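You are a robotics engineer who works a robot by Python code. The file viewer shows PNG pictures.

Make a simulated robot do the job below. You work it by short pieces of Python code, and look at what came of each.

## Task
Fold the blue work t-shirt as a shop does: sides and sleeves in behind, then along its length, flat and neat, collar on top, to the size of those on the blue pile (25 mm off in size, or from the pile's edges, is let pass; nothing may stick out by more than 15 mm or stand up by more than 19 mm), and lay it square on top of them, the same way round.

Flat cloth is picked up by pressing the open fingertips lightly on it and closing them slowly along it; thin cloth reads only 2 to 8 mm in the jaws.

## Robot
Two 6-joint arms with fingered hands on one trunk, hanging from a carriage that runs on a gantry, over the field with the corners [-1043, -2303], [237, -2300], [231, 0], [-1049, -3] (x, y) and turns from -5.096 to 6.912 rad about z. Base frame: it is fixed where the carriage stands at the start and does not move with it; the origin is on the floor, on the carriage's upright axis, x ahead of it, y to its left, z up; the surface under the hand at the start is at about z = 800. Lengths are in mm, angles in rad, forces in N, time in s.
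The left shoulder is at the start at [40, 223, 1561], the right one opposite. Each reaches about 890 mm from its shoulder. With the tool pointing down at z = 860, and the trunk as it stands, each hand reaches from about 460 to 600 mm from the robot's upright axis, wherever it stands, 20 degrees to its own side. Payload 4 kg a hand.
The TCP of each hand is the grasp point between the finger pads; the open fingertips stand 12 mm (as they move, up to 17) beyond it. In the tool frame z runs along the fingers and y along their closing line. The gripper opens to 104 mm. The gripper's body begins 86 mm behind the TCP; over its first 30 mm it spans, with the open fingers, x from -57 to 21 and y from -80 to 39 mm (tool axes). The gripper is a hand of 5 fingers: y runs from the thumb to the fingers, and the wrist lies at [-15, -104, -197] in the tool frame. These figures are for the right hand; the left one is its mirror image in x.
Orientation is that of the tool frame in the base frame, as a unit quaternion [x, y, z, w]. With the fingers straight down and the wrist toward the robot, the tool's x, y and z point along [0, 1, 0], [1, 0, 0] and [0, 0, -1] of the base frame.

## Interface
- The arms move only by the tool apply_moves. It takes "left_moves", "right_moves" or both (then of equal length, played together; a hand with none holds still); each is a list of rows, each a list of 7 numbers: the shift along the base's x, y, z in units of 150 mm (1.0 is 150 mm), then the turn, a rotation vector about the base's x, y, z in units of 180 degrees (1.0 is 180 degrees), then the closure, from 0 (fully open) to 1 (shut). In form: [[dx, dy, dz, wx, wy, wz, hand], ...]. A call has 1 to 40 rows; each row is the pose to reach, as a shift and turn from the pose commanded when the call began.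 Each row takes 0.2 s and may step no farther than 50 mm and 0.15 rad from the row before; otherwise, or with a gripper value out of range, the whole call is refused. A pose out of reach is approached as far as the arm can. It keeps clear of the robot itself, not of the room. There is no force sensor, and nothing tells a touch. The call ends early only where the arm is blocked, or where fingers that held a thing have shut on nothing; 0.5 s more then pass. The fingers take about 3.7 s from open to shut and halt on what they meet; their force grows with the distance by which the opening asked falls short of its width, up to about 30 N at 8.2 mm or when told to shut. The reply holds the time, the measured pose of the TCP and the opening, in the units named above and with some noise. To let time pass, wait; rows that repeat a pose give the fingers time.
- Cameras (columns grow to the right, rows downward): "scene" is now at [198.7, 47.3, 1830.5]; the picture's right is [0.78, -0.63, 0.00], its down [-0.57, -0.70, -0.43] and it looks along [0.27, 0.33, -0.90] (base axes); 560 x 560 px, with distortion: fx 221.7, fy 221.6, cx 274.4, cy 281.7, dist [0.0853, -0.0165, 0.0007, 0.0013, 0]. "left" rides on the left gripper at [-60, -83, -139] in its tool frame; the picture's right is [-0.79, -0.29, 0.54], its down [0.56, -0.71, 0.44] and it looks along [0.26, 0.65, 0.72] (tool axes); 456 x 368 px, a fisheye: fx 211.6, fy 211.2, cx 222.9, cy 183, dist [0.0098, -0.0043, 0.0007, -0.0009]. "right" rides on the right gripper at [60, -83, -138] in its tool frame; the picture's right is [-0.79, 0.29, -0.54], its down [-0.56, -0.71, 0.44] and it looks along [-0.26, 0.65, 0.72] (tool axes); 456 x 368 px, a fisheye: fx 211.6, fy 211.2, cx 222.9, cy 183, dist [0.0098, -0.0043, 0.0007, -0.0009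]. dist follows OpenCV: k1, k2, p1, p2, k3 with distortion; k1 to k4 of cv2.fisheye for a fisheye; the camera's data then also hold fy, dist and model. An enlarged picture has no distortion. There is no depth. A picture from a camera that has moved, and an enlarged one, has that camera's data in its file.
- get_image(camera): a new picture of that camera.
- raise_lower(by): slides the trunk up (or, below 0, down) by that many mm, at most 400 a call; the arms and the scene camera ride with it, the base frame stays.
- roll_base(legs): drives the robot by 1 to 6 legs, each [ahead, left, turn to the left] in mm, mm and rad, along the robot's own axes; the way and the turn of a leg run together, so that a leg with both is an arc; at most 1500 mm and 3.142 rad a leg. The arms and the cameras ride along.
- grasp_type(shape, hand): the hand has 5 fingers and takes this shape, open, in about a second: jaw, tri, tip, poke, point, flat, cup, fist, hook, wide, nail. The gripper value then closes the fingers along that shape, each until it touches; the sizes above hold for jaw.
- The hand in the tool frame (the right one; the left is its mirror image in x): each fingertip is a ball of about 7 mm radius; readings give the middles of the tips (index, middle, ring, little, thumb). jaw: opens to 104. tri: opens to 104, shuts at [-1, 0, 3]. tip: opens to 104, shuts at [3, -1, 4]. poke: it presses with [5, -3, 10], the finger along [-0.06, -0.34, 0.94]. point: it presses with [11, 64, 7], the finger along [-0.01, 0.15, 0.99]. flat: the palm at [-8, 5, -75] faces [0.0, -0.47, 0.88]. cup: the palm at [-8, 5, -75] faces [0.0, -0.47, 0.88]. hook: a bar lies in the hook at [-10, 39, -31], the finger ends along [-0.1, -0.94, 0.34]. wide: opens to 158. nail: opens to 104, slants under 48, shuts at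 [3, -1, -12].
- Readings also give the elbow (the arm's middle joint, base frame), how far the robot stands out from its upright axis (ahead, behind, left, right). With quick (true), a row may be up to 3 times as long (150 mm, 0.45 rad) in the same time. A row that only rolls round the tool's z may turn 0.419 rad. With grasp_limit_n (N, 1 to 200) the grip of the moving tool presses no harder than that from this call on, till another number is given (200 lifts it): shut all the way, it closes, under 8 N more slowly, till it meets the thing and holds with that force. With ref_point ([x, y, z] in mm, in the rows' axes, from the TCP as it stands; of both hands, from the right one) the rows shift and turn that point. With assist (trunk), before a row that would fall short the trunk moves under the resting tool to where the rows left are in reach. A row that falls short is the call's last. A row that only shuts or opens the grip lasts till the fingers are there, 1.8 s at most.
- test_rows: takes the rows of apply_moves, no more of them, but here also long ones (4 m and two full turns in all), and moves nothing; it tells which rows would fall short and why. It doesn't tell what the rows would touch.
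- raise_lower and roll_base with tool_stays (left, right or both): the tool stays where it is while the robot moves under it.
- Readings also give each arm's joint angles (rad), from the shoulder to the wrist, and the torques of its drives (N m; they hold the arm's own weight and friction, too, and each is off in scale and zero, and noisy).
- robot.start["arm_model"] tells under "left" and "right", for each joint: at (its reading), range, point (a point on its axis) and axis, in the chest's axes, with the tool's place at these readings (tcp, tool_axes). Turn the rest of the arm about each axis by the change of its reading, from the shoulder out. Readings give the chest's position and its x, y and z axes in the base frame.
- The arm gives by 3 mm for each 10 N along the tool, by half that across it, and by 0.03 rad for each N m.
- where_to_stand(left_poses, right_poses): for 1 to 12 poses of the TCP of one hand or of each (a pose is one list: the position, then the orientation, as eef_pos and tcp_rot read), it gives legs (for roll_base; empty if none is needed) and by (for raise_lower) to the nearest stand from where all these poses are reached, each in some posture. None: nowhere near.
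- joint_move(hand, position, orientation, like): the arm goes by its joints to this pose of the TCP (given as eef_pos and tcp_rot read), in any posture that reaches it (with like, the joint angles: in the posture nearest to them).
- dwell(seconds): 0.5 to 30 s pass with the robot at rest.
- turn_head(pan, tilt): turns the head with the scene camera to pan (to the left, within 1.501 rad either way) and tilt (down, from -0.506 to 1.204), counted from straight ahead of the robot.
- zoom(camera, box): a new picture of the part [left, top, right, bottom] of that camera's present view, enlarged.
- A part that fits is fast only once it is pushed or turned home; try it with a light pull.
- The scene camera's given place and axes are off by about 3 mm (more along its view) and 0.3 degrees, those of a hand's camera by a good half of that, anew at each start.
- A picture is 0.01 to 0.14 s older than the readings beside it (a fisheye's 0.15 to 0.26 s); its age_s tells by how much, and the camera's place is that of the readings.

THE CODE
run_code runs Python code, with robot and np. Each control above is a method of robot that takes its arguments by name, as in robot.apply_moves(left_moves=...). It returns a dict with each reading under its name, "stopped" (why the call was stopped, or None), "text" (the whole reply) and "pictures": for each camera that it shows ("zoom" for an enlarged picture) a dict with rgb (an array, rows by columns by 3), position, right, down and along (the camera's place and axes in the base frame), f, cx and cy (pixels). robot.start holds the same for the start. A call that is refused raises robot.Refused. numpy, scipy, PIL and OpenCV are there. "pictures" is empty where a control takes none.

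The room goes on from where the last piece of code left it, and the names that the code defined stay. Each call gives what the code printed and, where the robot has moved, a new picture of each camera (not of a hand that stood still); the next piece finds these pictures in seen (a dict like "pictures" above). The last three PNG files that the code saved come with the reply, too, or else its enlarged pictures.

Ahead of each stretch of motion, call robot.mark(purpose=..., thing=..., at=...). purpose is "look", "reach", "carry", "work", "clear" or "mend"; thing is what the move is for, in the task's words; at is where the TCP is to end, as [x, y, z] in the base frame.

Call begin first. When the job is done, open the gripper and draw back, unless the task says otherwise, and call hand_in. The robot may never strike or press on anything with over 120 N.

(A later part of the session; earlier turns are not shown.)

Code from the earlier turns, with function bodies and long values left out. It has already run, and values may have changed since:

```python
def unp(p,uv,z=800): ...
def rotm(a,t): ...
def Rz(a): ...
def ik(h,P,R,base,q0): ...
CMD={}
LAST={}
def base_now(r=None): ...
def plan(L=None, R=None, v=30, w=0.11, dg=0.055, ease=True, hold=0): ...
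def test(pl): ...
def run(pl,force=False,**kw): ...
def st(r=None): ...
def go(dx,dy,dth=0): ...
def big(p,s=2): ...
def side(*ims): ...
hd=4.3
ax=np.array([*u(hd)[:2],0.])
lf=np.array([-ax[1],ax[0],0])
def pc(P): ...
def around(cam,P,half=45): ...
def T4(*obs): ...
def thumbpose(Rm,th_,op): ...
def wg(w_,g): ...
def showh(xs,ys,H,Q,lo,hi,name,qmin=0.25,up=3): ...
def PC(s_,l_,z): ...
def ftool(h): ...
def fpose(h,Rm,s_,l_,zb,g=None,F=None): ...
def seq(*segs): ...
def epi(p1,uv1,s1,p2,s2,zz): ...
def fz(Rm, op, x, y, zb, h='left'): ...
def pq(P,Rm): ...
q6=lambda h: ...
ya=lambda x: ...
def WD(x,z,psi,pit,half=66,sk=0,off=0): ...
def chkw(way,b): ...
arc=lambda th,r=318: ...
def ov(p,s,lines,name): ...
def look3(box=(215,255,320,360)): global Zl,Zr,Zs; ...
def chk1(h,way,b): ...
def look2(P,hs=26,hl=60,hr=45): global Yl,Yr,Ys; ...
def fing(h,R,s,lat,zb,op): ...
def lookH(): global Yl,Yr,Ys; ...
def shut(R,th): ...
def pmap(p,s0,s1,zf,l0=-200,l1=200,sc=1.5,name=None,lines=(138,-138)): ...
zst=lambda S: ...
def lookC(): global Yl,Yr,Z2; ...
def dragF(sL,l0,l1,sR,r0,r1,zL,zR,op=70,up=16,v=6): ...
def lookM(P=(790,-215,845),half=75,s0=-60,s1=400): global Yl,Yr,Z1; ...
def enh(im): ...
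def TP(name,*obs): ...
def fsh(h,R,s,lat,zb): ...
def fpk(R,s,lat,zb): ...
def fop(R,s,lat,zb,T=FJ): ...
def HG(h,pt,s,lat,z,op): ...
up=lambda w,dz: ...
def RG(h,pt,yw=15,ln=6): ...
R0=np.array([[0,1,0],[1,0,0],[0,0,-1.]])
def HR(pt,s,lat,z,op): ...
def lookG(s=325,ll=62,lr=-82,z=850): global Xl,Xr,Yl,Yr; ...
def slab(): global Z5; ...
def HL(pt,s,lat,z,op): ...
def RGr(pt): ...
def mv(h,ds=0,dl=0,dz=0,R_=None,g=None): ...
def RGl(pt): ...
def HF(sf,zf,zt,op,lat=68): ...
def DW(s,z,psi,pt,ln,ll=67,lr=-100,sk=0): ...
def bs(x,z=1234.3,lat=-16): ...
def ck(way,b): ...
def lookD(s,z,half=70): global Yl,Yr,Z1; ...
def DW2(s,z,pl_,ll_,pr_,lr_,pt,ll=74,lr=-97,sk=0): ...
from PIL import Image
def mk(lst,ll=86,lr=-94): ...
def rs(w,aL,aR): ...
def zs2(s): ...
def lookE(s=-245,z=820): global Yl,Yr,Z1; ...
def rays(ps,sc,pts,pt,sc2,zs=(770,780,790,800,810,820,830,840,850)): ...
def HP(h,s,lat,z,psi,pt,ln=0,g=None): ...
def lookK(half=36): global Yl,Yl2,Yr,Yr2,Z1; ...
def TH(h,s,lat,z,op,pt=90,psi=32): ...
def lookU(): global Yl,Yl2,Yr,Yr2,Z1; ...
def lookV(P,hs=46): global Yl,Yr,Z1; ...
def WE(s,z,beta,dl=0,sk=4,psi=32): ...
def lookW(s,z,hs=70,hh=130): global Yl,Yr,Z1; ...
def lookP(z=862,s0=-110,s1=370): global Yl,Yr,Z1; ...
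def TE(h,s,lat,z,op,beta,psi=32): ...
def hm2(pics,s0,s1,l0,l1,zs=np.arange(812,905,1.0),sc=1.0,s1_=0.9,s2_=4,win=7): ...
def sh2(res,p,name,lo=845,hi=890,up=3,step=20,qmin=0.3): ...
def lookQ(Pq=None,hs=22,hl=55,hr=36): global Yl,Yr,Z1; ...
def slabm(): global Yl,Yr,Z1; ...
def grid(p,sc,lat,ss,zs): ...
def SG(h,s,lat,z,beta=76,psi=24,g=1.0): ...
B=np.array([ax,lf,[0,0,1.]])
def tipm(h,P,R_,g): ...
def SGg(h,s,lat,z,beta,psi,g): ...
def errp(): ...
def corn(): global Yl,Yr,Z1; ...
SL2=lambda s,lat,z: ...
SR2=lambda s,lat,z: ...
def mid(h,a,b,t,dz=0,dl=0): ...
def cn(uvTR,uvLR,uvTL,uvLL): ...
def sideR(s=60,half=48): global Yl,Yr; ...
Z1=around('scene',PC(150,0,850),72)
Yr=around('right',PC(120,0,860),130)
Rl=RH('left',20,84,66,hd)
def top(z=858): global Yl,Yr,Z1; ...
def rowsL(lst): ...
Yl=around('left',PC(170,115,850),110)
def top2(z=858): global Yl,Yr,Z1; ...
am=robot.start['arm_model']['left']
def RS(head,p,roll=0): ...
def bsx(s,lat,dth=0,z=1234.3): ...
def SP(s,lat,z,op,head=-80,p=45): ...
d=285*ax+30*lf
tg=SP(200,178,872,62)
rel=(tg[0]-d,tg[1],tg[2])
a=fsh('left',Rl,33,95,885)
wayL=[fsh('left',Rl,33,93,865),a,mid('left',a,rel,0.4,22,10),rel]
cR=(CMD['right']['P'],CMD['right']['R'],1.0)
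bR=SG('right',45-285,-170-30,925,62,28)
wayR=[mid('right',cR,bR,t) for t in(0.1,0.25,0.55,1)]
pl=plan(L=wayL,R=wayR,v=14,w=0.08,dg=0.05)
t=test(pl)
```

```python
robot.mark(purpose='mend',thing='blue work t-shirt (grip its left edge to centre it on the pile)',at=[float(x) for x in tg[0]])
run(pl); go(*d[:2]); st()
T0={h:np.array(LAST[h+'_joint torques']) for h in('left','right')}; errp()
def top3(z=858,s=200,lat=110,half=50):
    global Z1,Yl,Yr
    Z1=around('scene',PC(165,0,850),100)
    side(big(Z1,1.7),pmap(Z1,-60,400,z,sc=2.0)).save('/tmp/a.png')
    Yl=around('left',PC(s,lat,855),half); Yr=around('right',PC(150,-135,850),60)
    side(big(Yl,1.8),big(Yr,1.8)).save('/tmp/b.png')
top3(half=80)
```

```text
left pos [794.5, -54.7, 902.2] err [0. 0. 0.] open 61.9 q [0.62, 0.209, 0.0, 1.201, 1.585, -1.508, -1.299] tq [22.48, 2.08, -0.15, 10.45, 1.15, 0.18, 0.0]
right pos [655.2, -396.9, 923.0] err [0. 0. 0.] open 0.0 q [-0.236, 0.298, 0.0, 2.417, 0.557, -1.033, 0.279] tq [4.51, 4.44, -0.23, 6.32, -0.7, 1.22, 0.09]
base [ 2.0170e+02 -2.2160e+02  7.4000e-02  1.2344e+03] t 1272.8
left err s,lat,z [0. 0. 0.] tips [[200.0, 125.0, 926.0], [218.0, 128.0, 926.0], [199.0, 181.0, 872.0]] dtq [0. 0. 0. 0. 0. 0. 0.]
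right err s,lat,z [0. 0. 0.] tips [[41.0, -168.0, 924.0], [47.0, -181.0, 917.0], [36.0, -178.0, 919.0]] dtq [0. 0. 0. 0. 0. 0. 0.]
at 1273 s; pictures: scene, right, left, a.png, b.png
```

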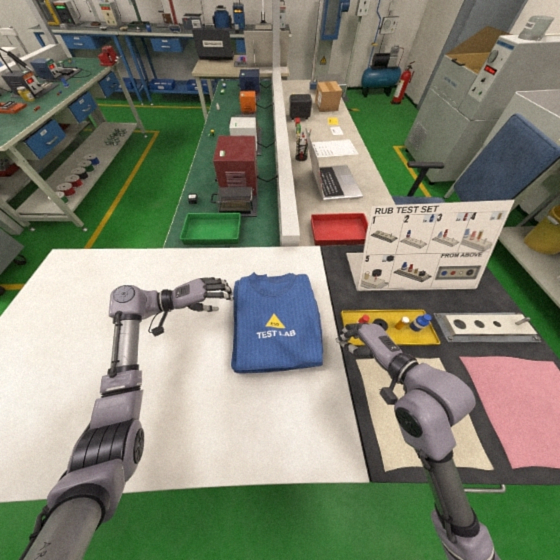

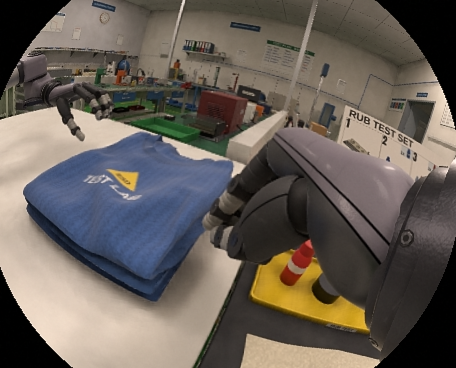

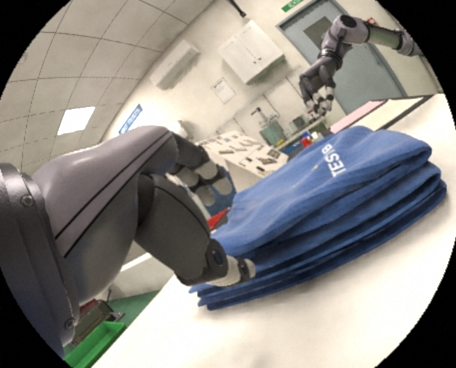

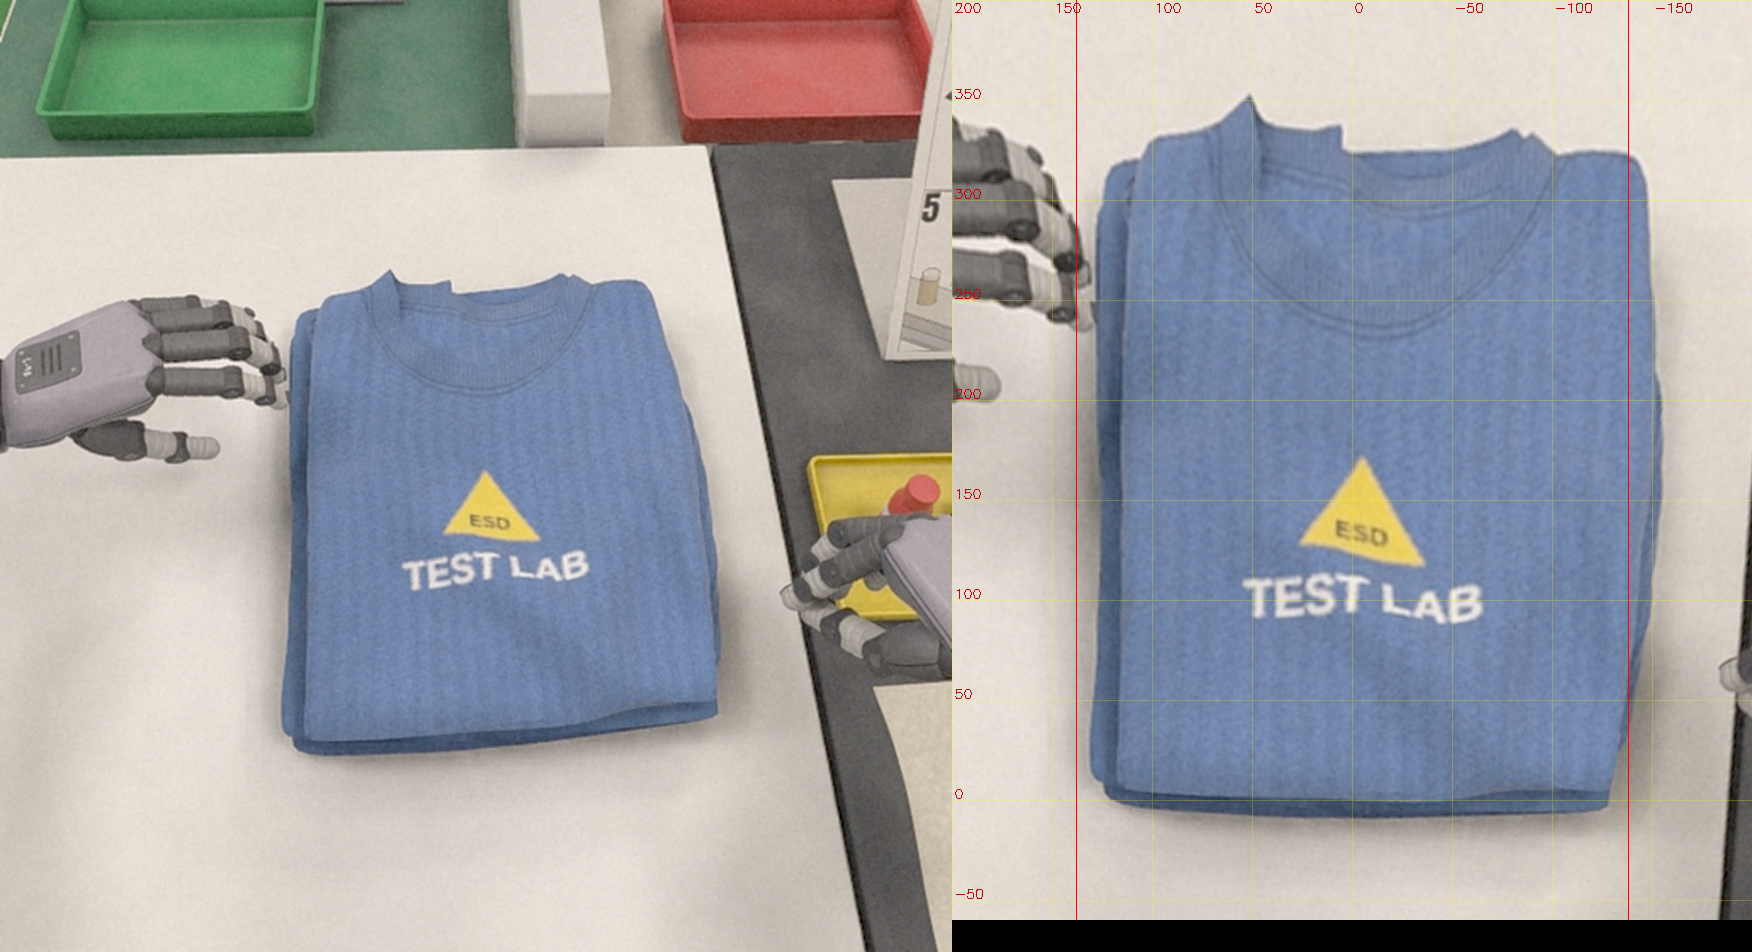

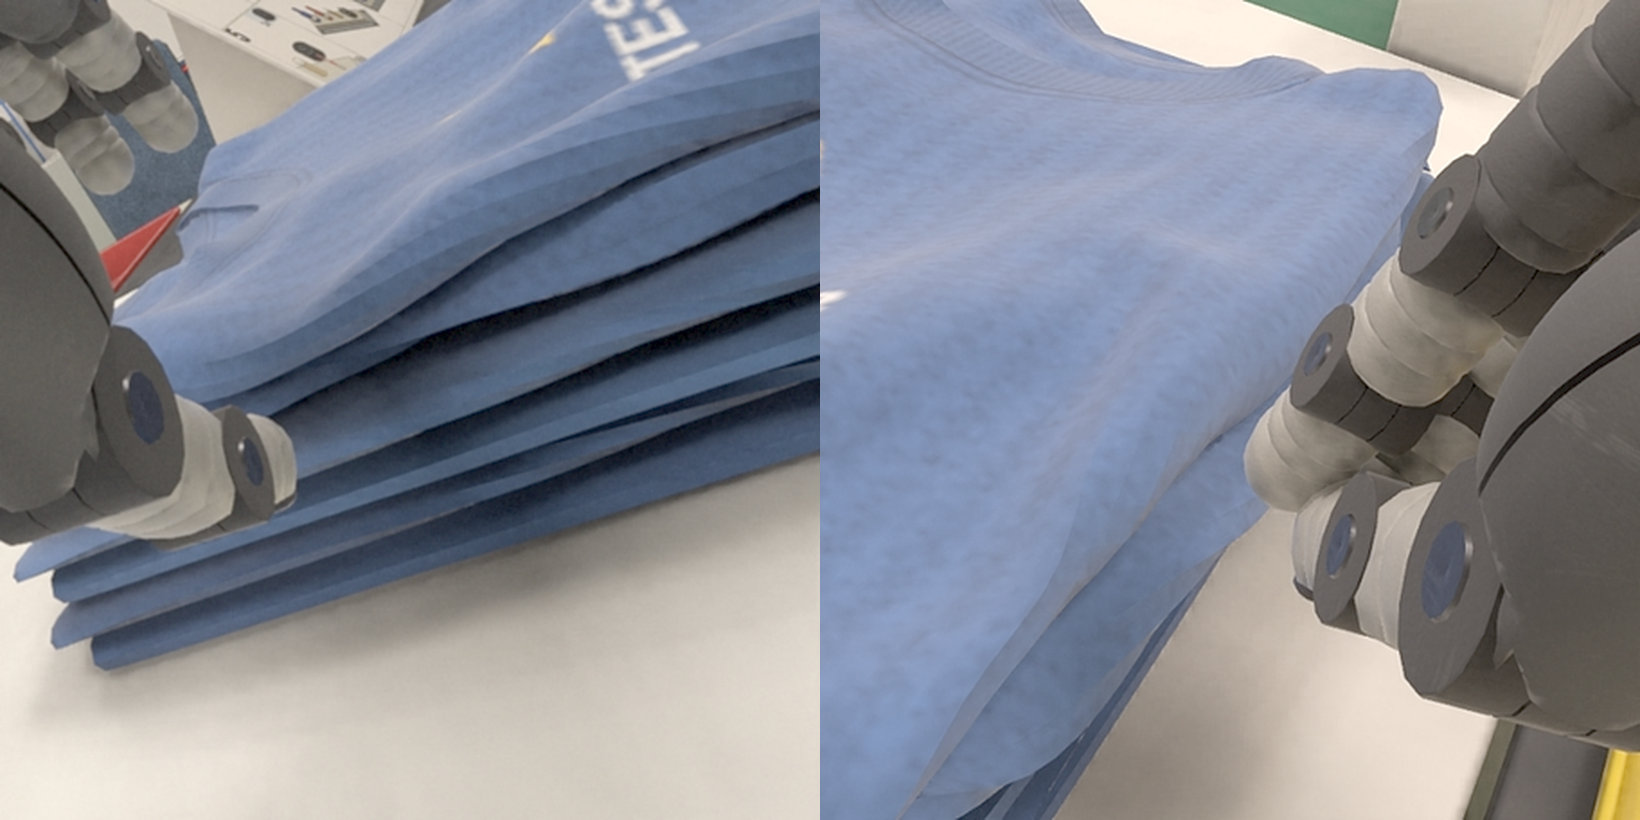

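```python
print(pc(Yl['position']))
print([pc(unp(Yl,np.array(u)/1.8,844)).tolist() for u in((270,415),(400,350),(500,310),(600,280),(700,238),(810,195))])
print([pc(unp(Yl,np.array(u)/1.8,857)).tolist() for u in((200,400),(350,335),(500,245),(650,172),(810,110))])
print([pc(unp(Yl,np.array(u)/1.8,834)).tolist() for u in((300,480),(450,420),(600,360),(810,290))])
W_=around('left',PC(150,110,850),130)
im=grid(W_,2.4,112,range(0,351,25),(841,850,860,870,880)); im.save('/tmp/c.png')
```

```text
[114.6 299.3 941.2]
[[231.0, 112.4, 844.0], [190.5, 108.6, 844.0], [162.8, 110.5, 844.0], [139.2, 116.2, 844.0], [117.9, 116.7, 844.0], [97.2, 118.3, 844.0]]
[[245.4, 114.0, 857.0], [195.7, 116.8, 857.0], [154.7, 107.0, 857.0], [118.8, 106.3, 857.0], [88.5, 112.4, 857.0]]
[[224.6, 129.3, 834.0], [182.5, 128.7, 834.0], [147.0, 128.1, 834.0], [107.1, 131.7, 834.0]]
at 1273 s; pictures: c.png
```

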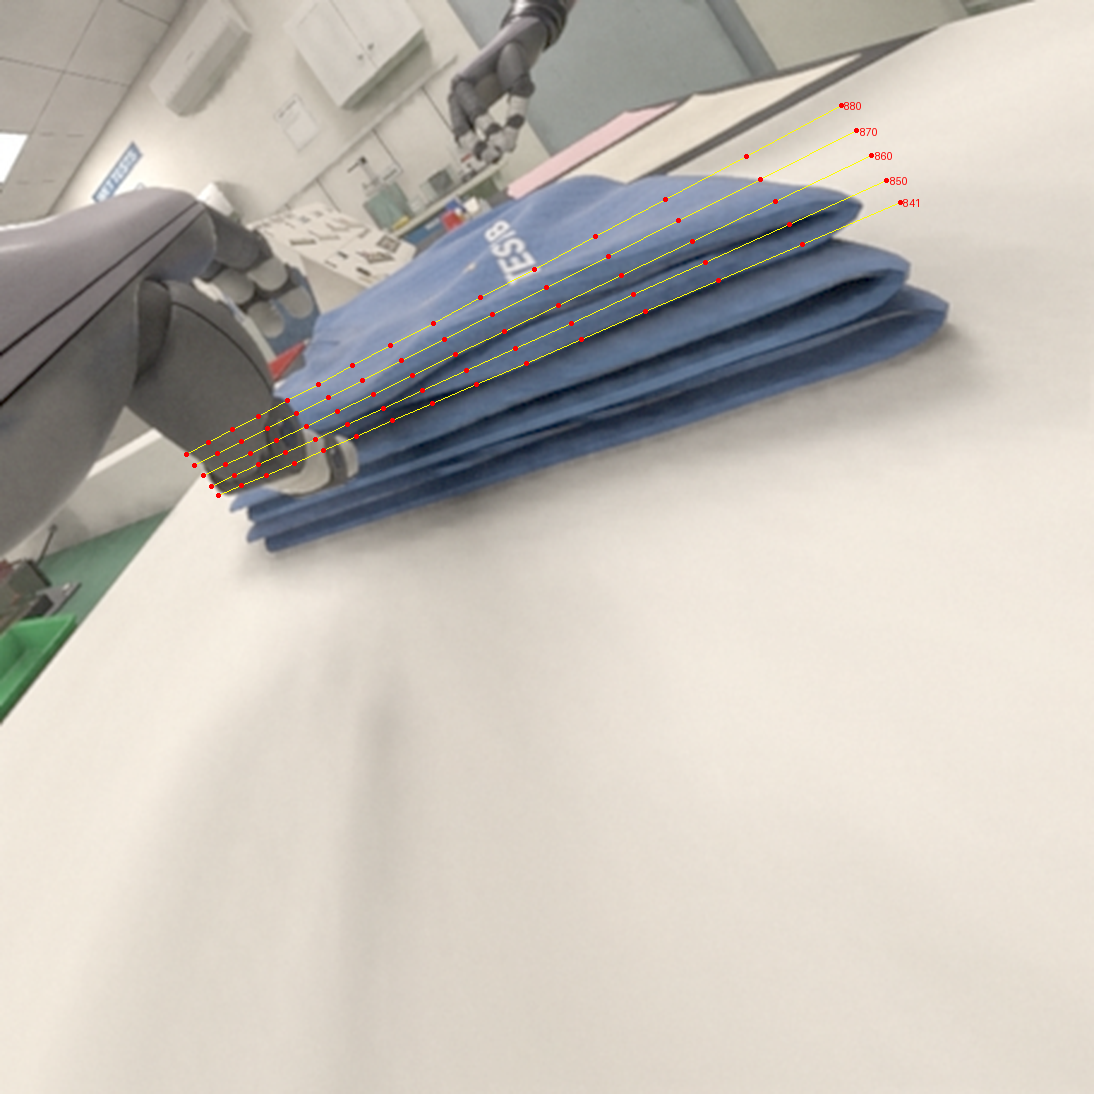

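```python
run(plan(L=[SP(190,135,862,62),SP(190,126,850,62),SP(190,124,841,62)],v=8,hold=1)); errp(); top3(s=190)
```

```text
left err s,lat,z [0.7 0.9 2. ] tips [[192.0, 70.0, 896.0], [210.0, 72.0, 896.0], [191.0, 123.0, 845.0]] dtq [-3.94 -2.29  0.14 -1.78 -0.87 -0.32 -0.07]
right err s,lat,z [ 0.4  0.4 -0.2] tips [[42.0, -168.0, 924.0], [47.0, -181.0, 916.0], [35.0, -178.0, 918.0]] dtq [-0.64  0.82 -0.2  -0.14 -0.07  0.06  0.08]
at 1276 s; pictures: scene, left, a.png, b.png
```

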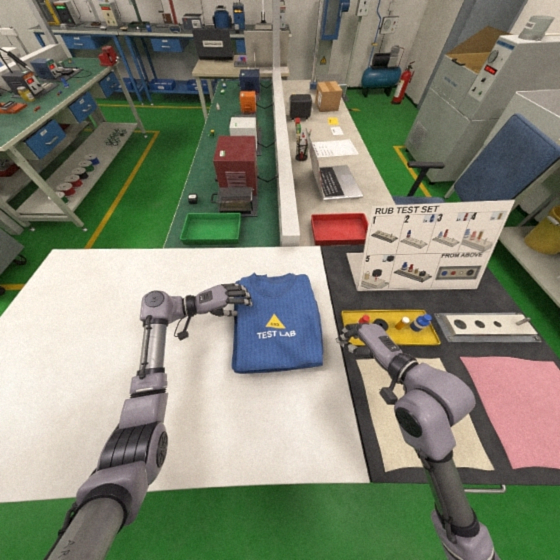

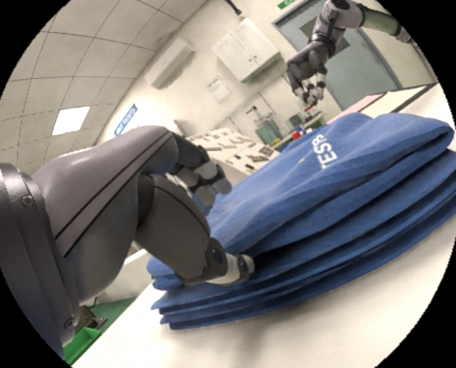

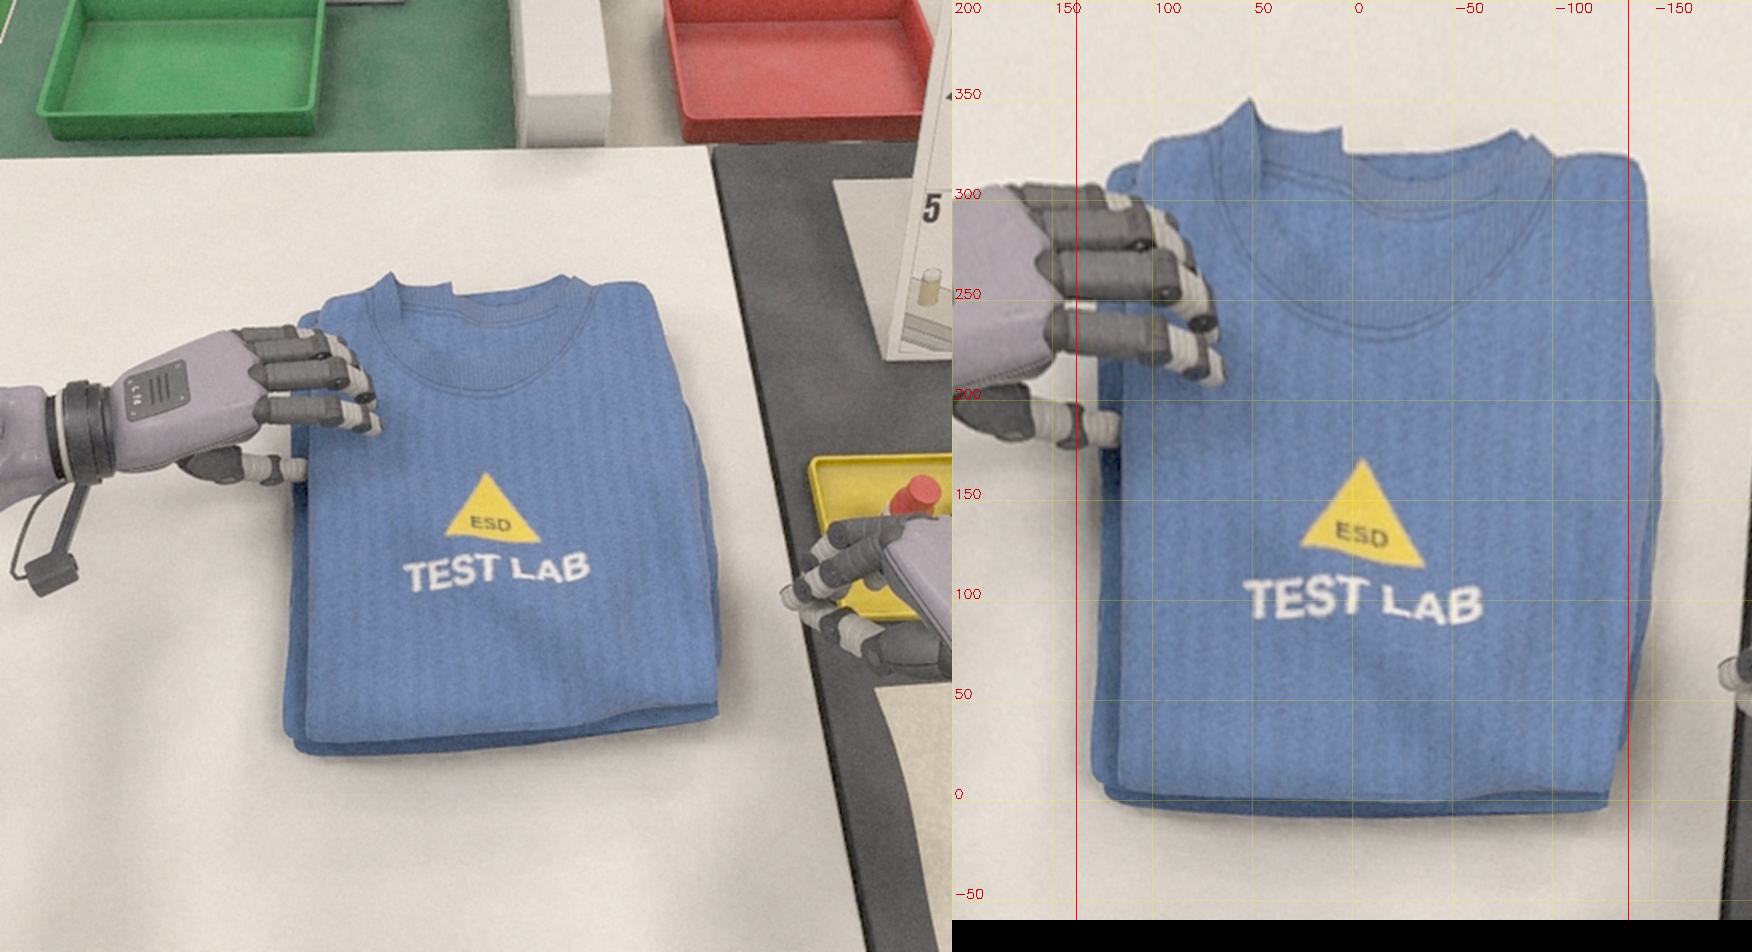

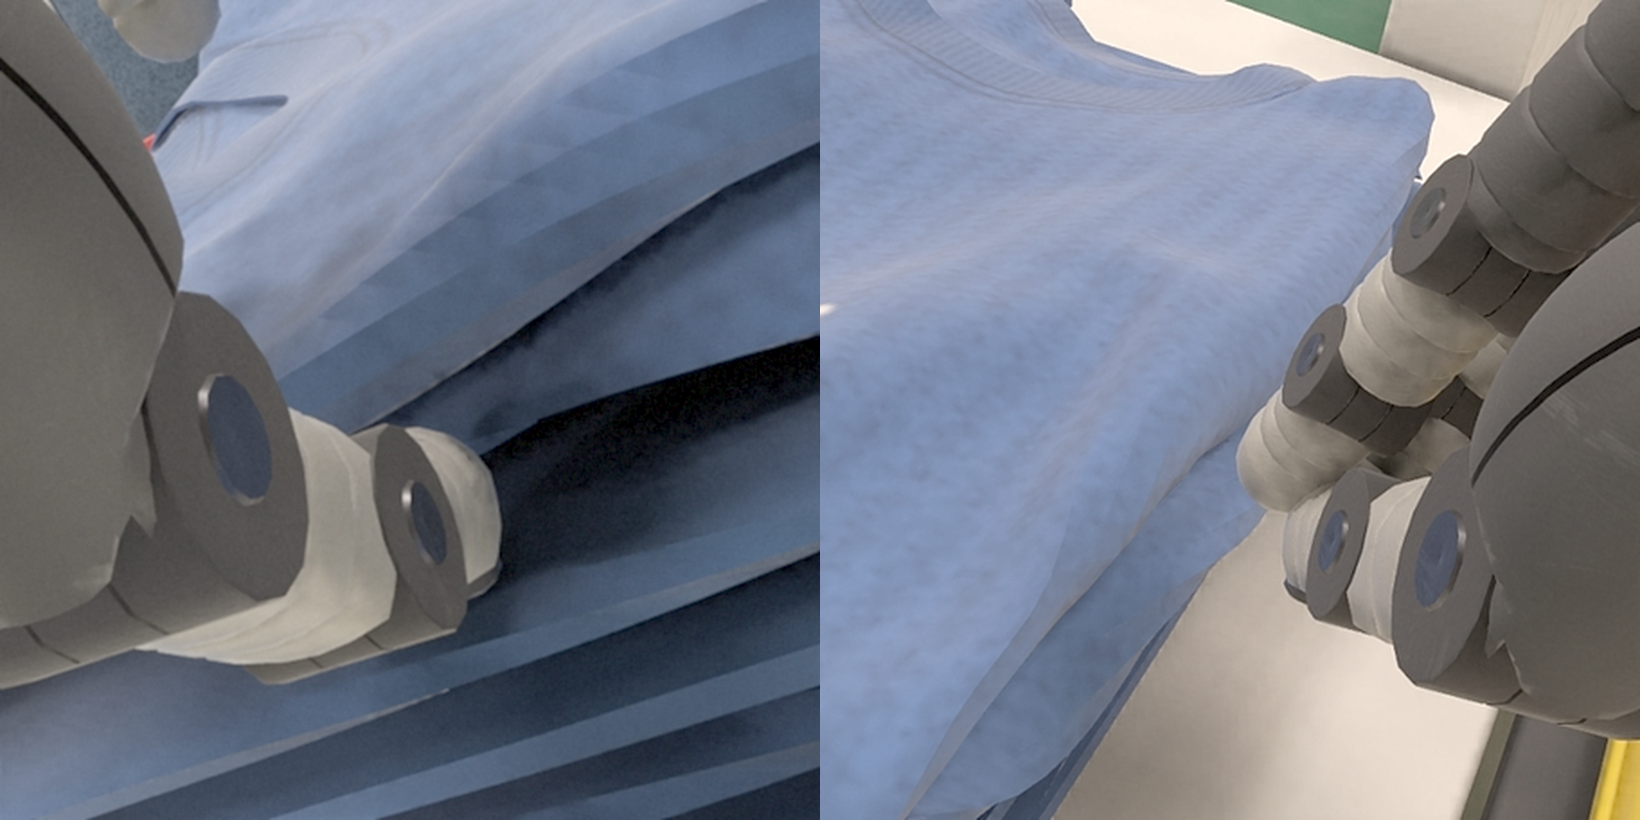

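```python
run(plan(L=[SP(190,108,840.5,62)],v=3,hold=1)); errp(); top3(s=190)
```

```text
left err s,lat,z [1.8 3.  4.6] tips [[193.0, 56.0, 898.0], [211.0, 58.0, 898.0], [192.0, 111.0, 845.0]] dtq [-6.58 -3.51  0.44 -3.65 -1.28 -0.25 -0.14]
right err s,lat,z [ 0.7  0.9 -0.1] tips [[42.0, -167.0, 924.0], [48.0, -181.0, 916.0], [35.0, -177.0, 918.0]] dtq [-0.43  0.34  0.33  0.53  0.06 -0.02  0.09]
at 1277 s; pictures: scene, left, a.png, b.png
```

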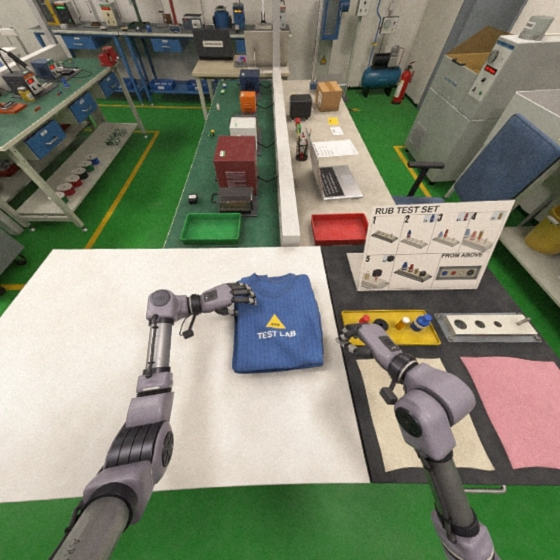

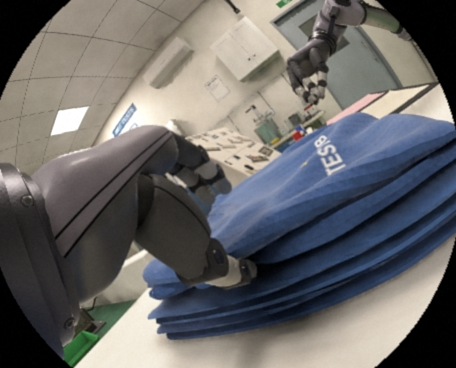

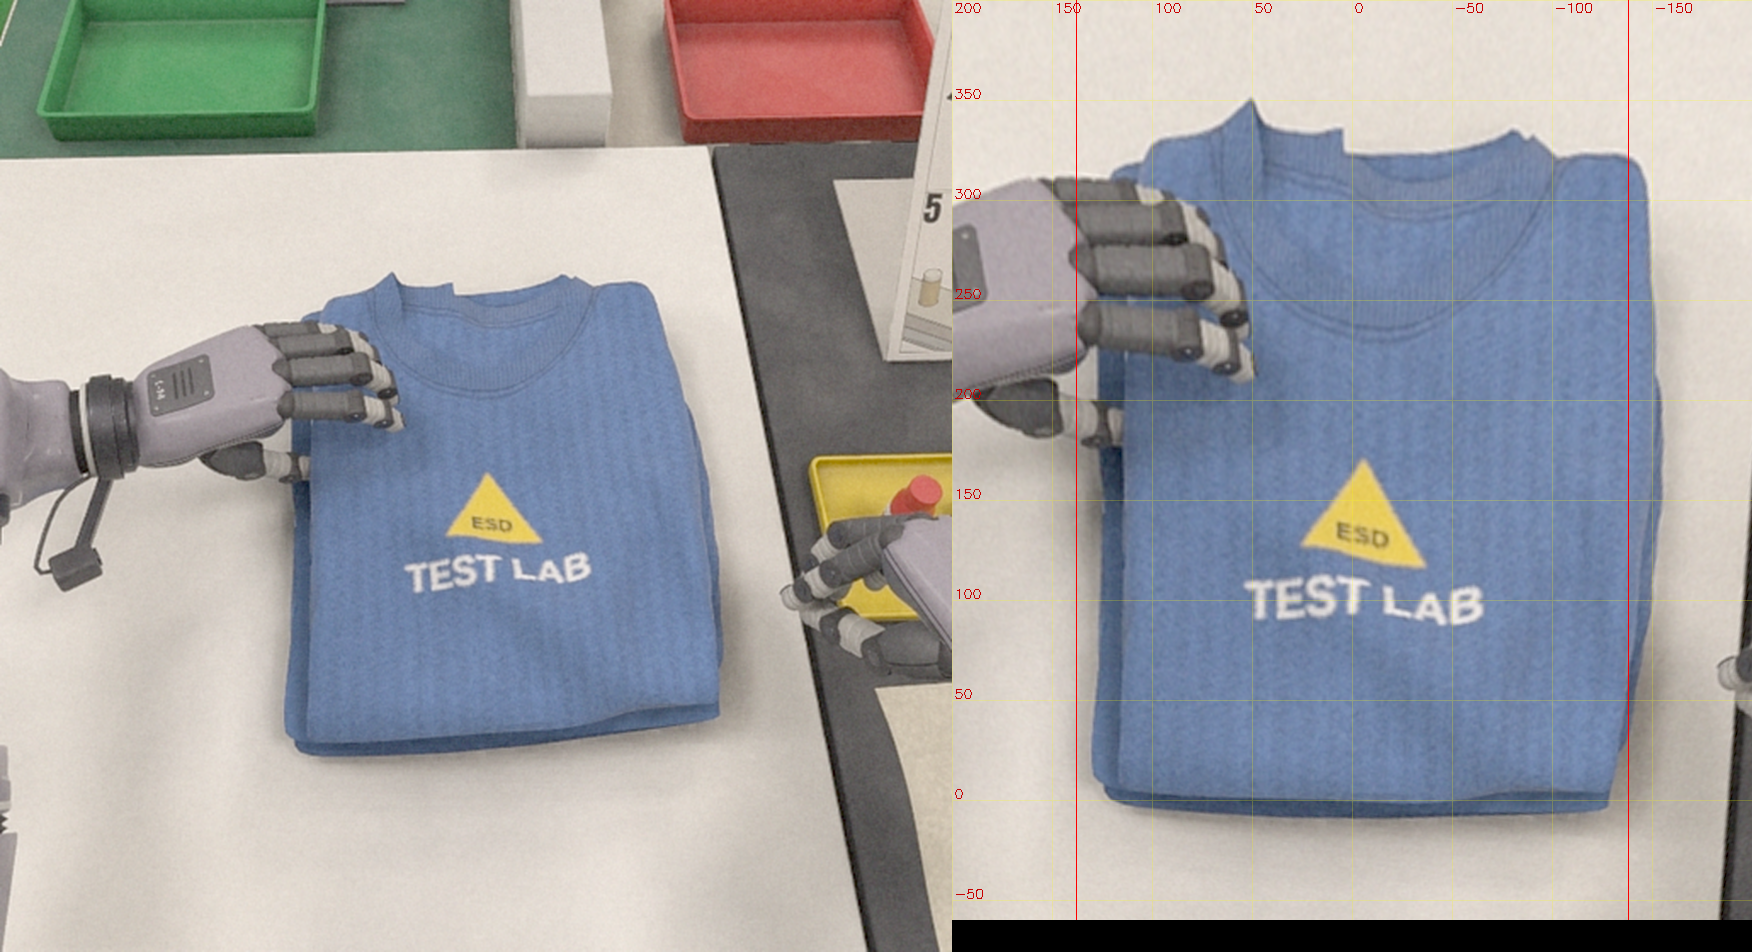

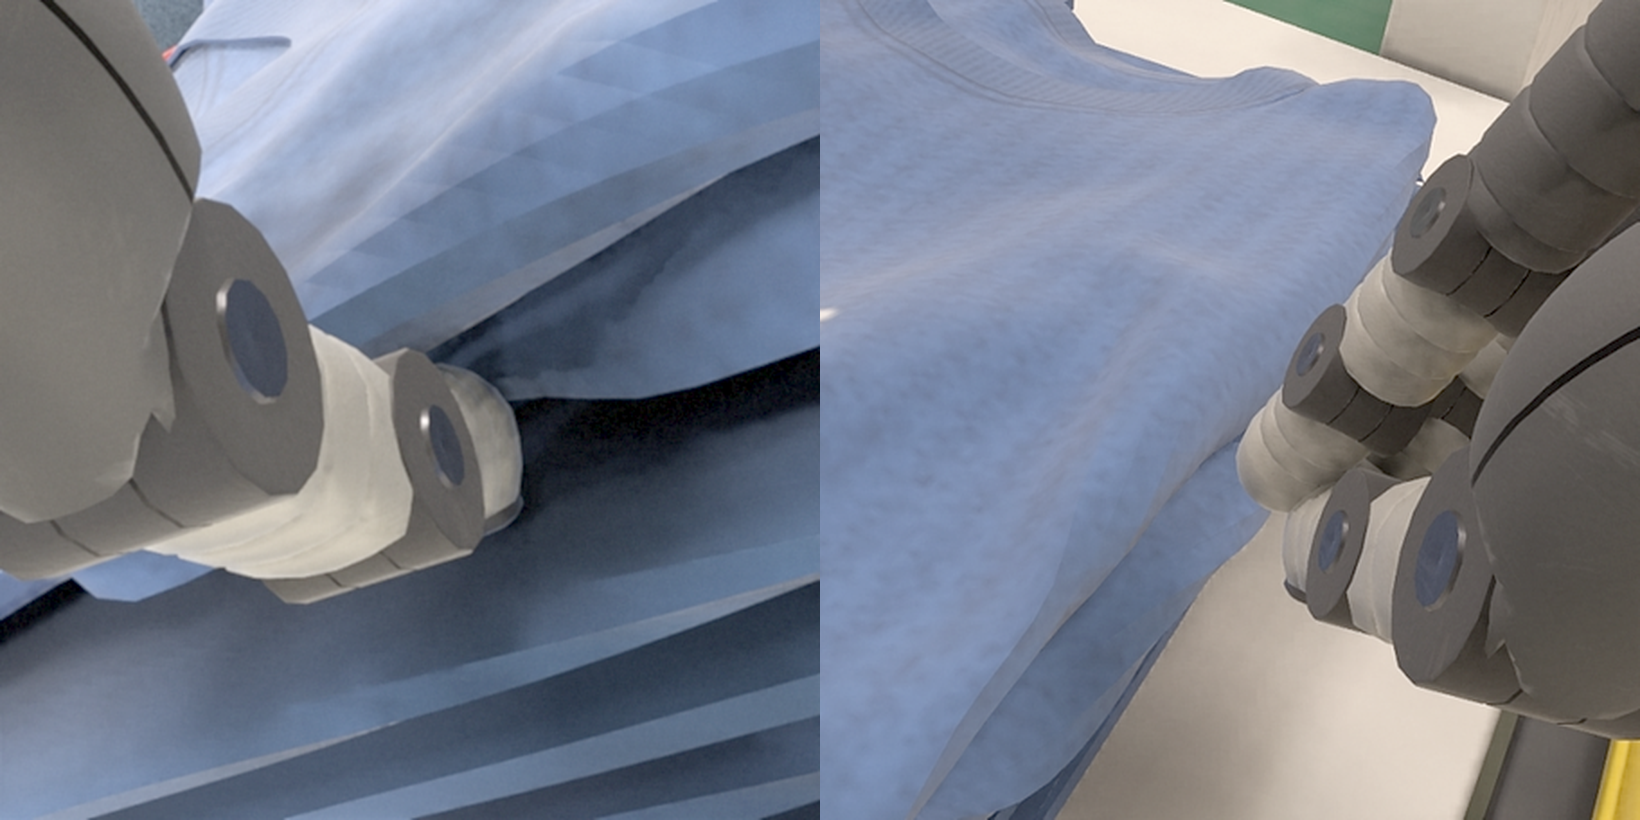

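```python
run(plan(L=[SP(190,91,841.5,62)],v=3,hold=1)); errp(); top3(s=190,lat=100)
```

```text
left err s,lat,z [1.8 2.2 3.3] tips [[193.0, 38.0, 898.0], [211.0, 40.0, 898.0], [192.0, 94.0, 845.0]] dtq [-5.29 -4.17  0.12 -2.9  -1.17 -0.22 -0.09]
right err s,lat,z [0.6 1.  0. ] tips [[42.0, -167.0, 924.0], [48.0, -181.0, 916.0], [35.0, -177.0, 918.0]] dtq [-0.33 -0.19 -0.29  0.24  0.04  0.05  0.  ]
at 1279 s; pictures: scene, left, a.png, b.png
```

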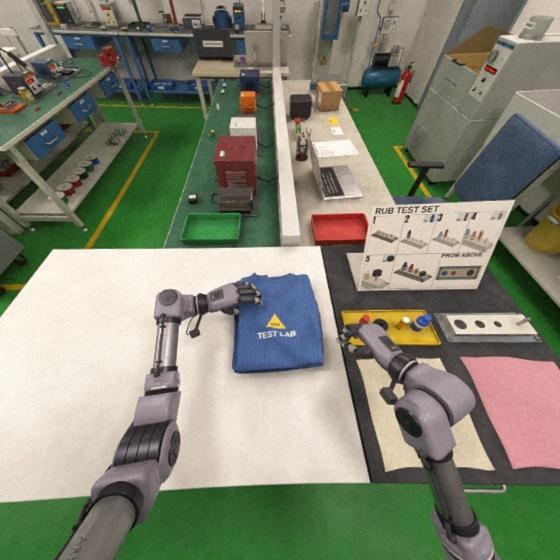

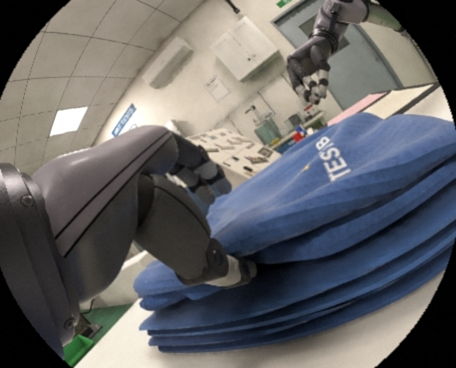

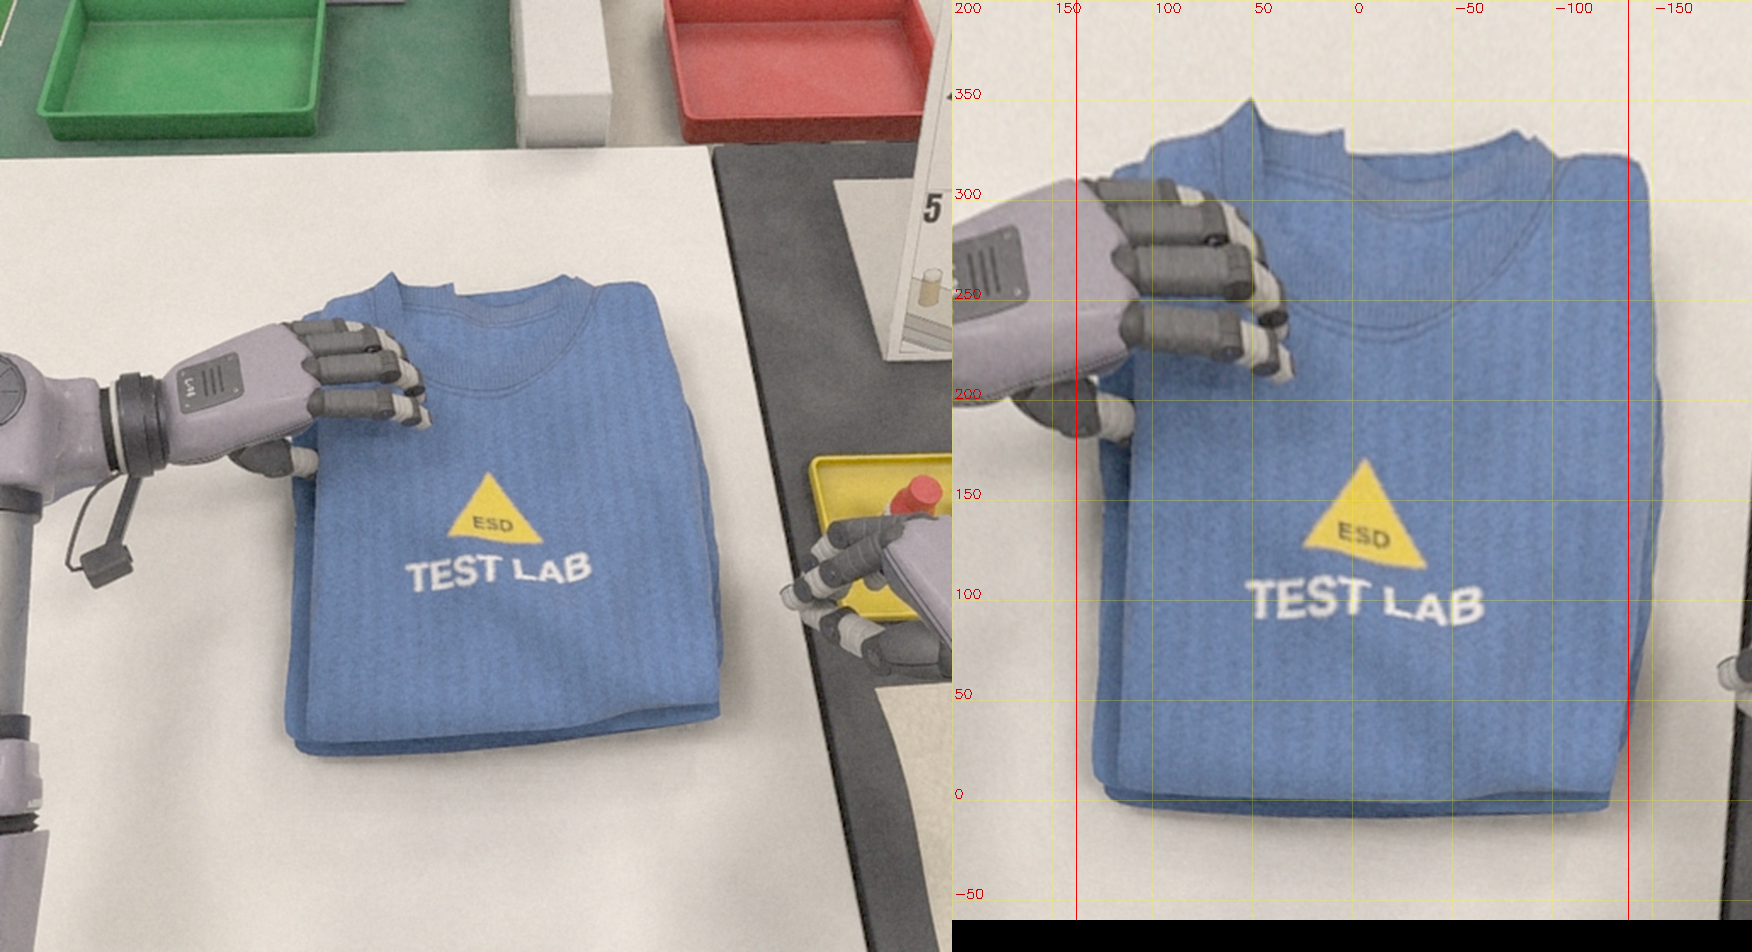

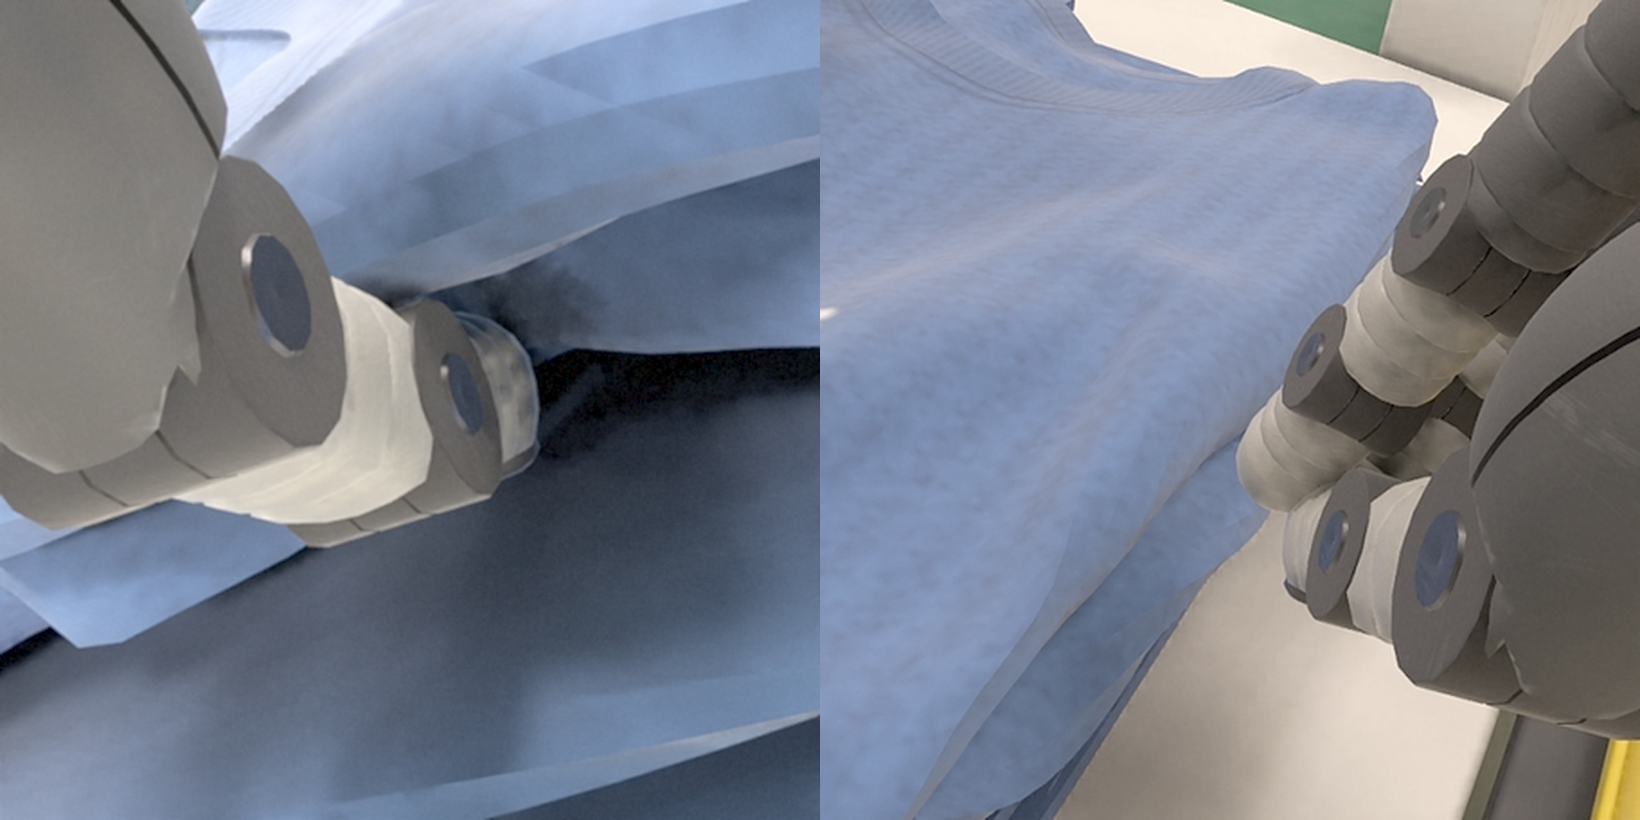

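```python
Q=around('left',PC(188,92,851),26)
im=np.array(big(Q,2.2)); im=(255*(im/255.)**0.55).astype('uint8'); Image.fromarray(im).save('/tmp/c.png')
print(pc(Q['position']))
```

```text
[109.4 212.1 914.6]
at 1279 s; pictures: c.png
```

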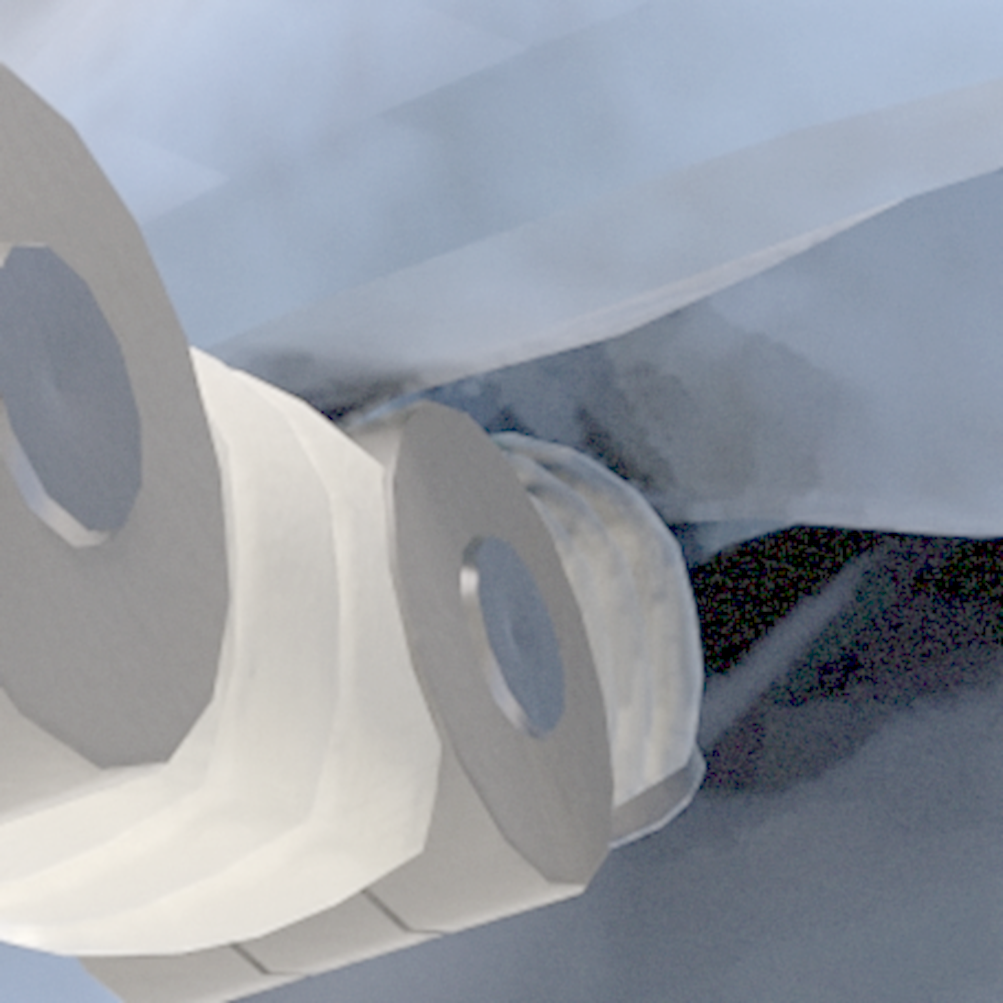

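```python
run(plan(L=[SP(172,93,840.5,62),SP(196,93,840.5,62),SP(186,93,840.5,62)],v=5,hold=1)); errp(); top3(s=190,lat=100)
def tz(s=188,lat=92,z=851,half=30):
    global Q
    Q=around('left',PC(s,lat,z),half)
    im=np.array(big(Q,2.0)); im=(255*(im/255.)**0.6).astype('uint8'); Image.fromarray(im).save('/tmp/c.png')
tz()
```

```text
left err s,lat,z [ 1.8 -1.3  3. ] tips [[189.0, 36.0, 897.0], [207.0, 39.0, 897.0], [191.0, 93.0, 845.0]] dtq [-5.77 -0.94  0.41 -1.83 -1.45 -0.51 -0.08]
right err s,lat,z [ 0.7 -0.3  0.1] tips [[42.0, -168.0, 924.0], [48.0, -182.0, 916.0], [36.0, -178.0, 918.0]] dtq [-0.43 -0.33 -0.55  0.11  0.03 -0.07  0.07]
at 1282 s; pictures: scene, left, a.png, b.png, c.png
```

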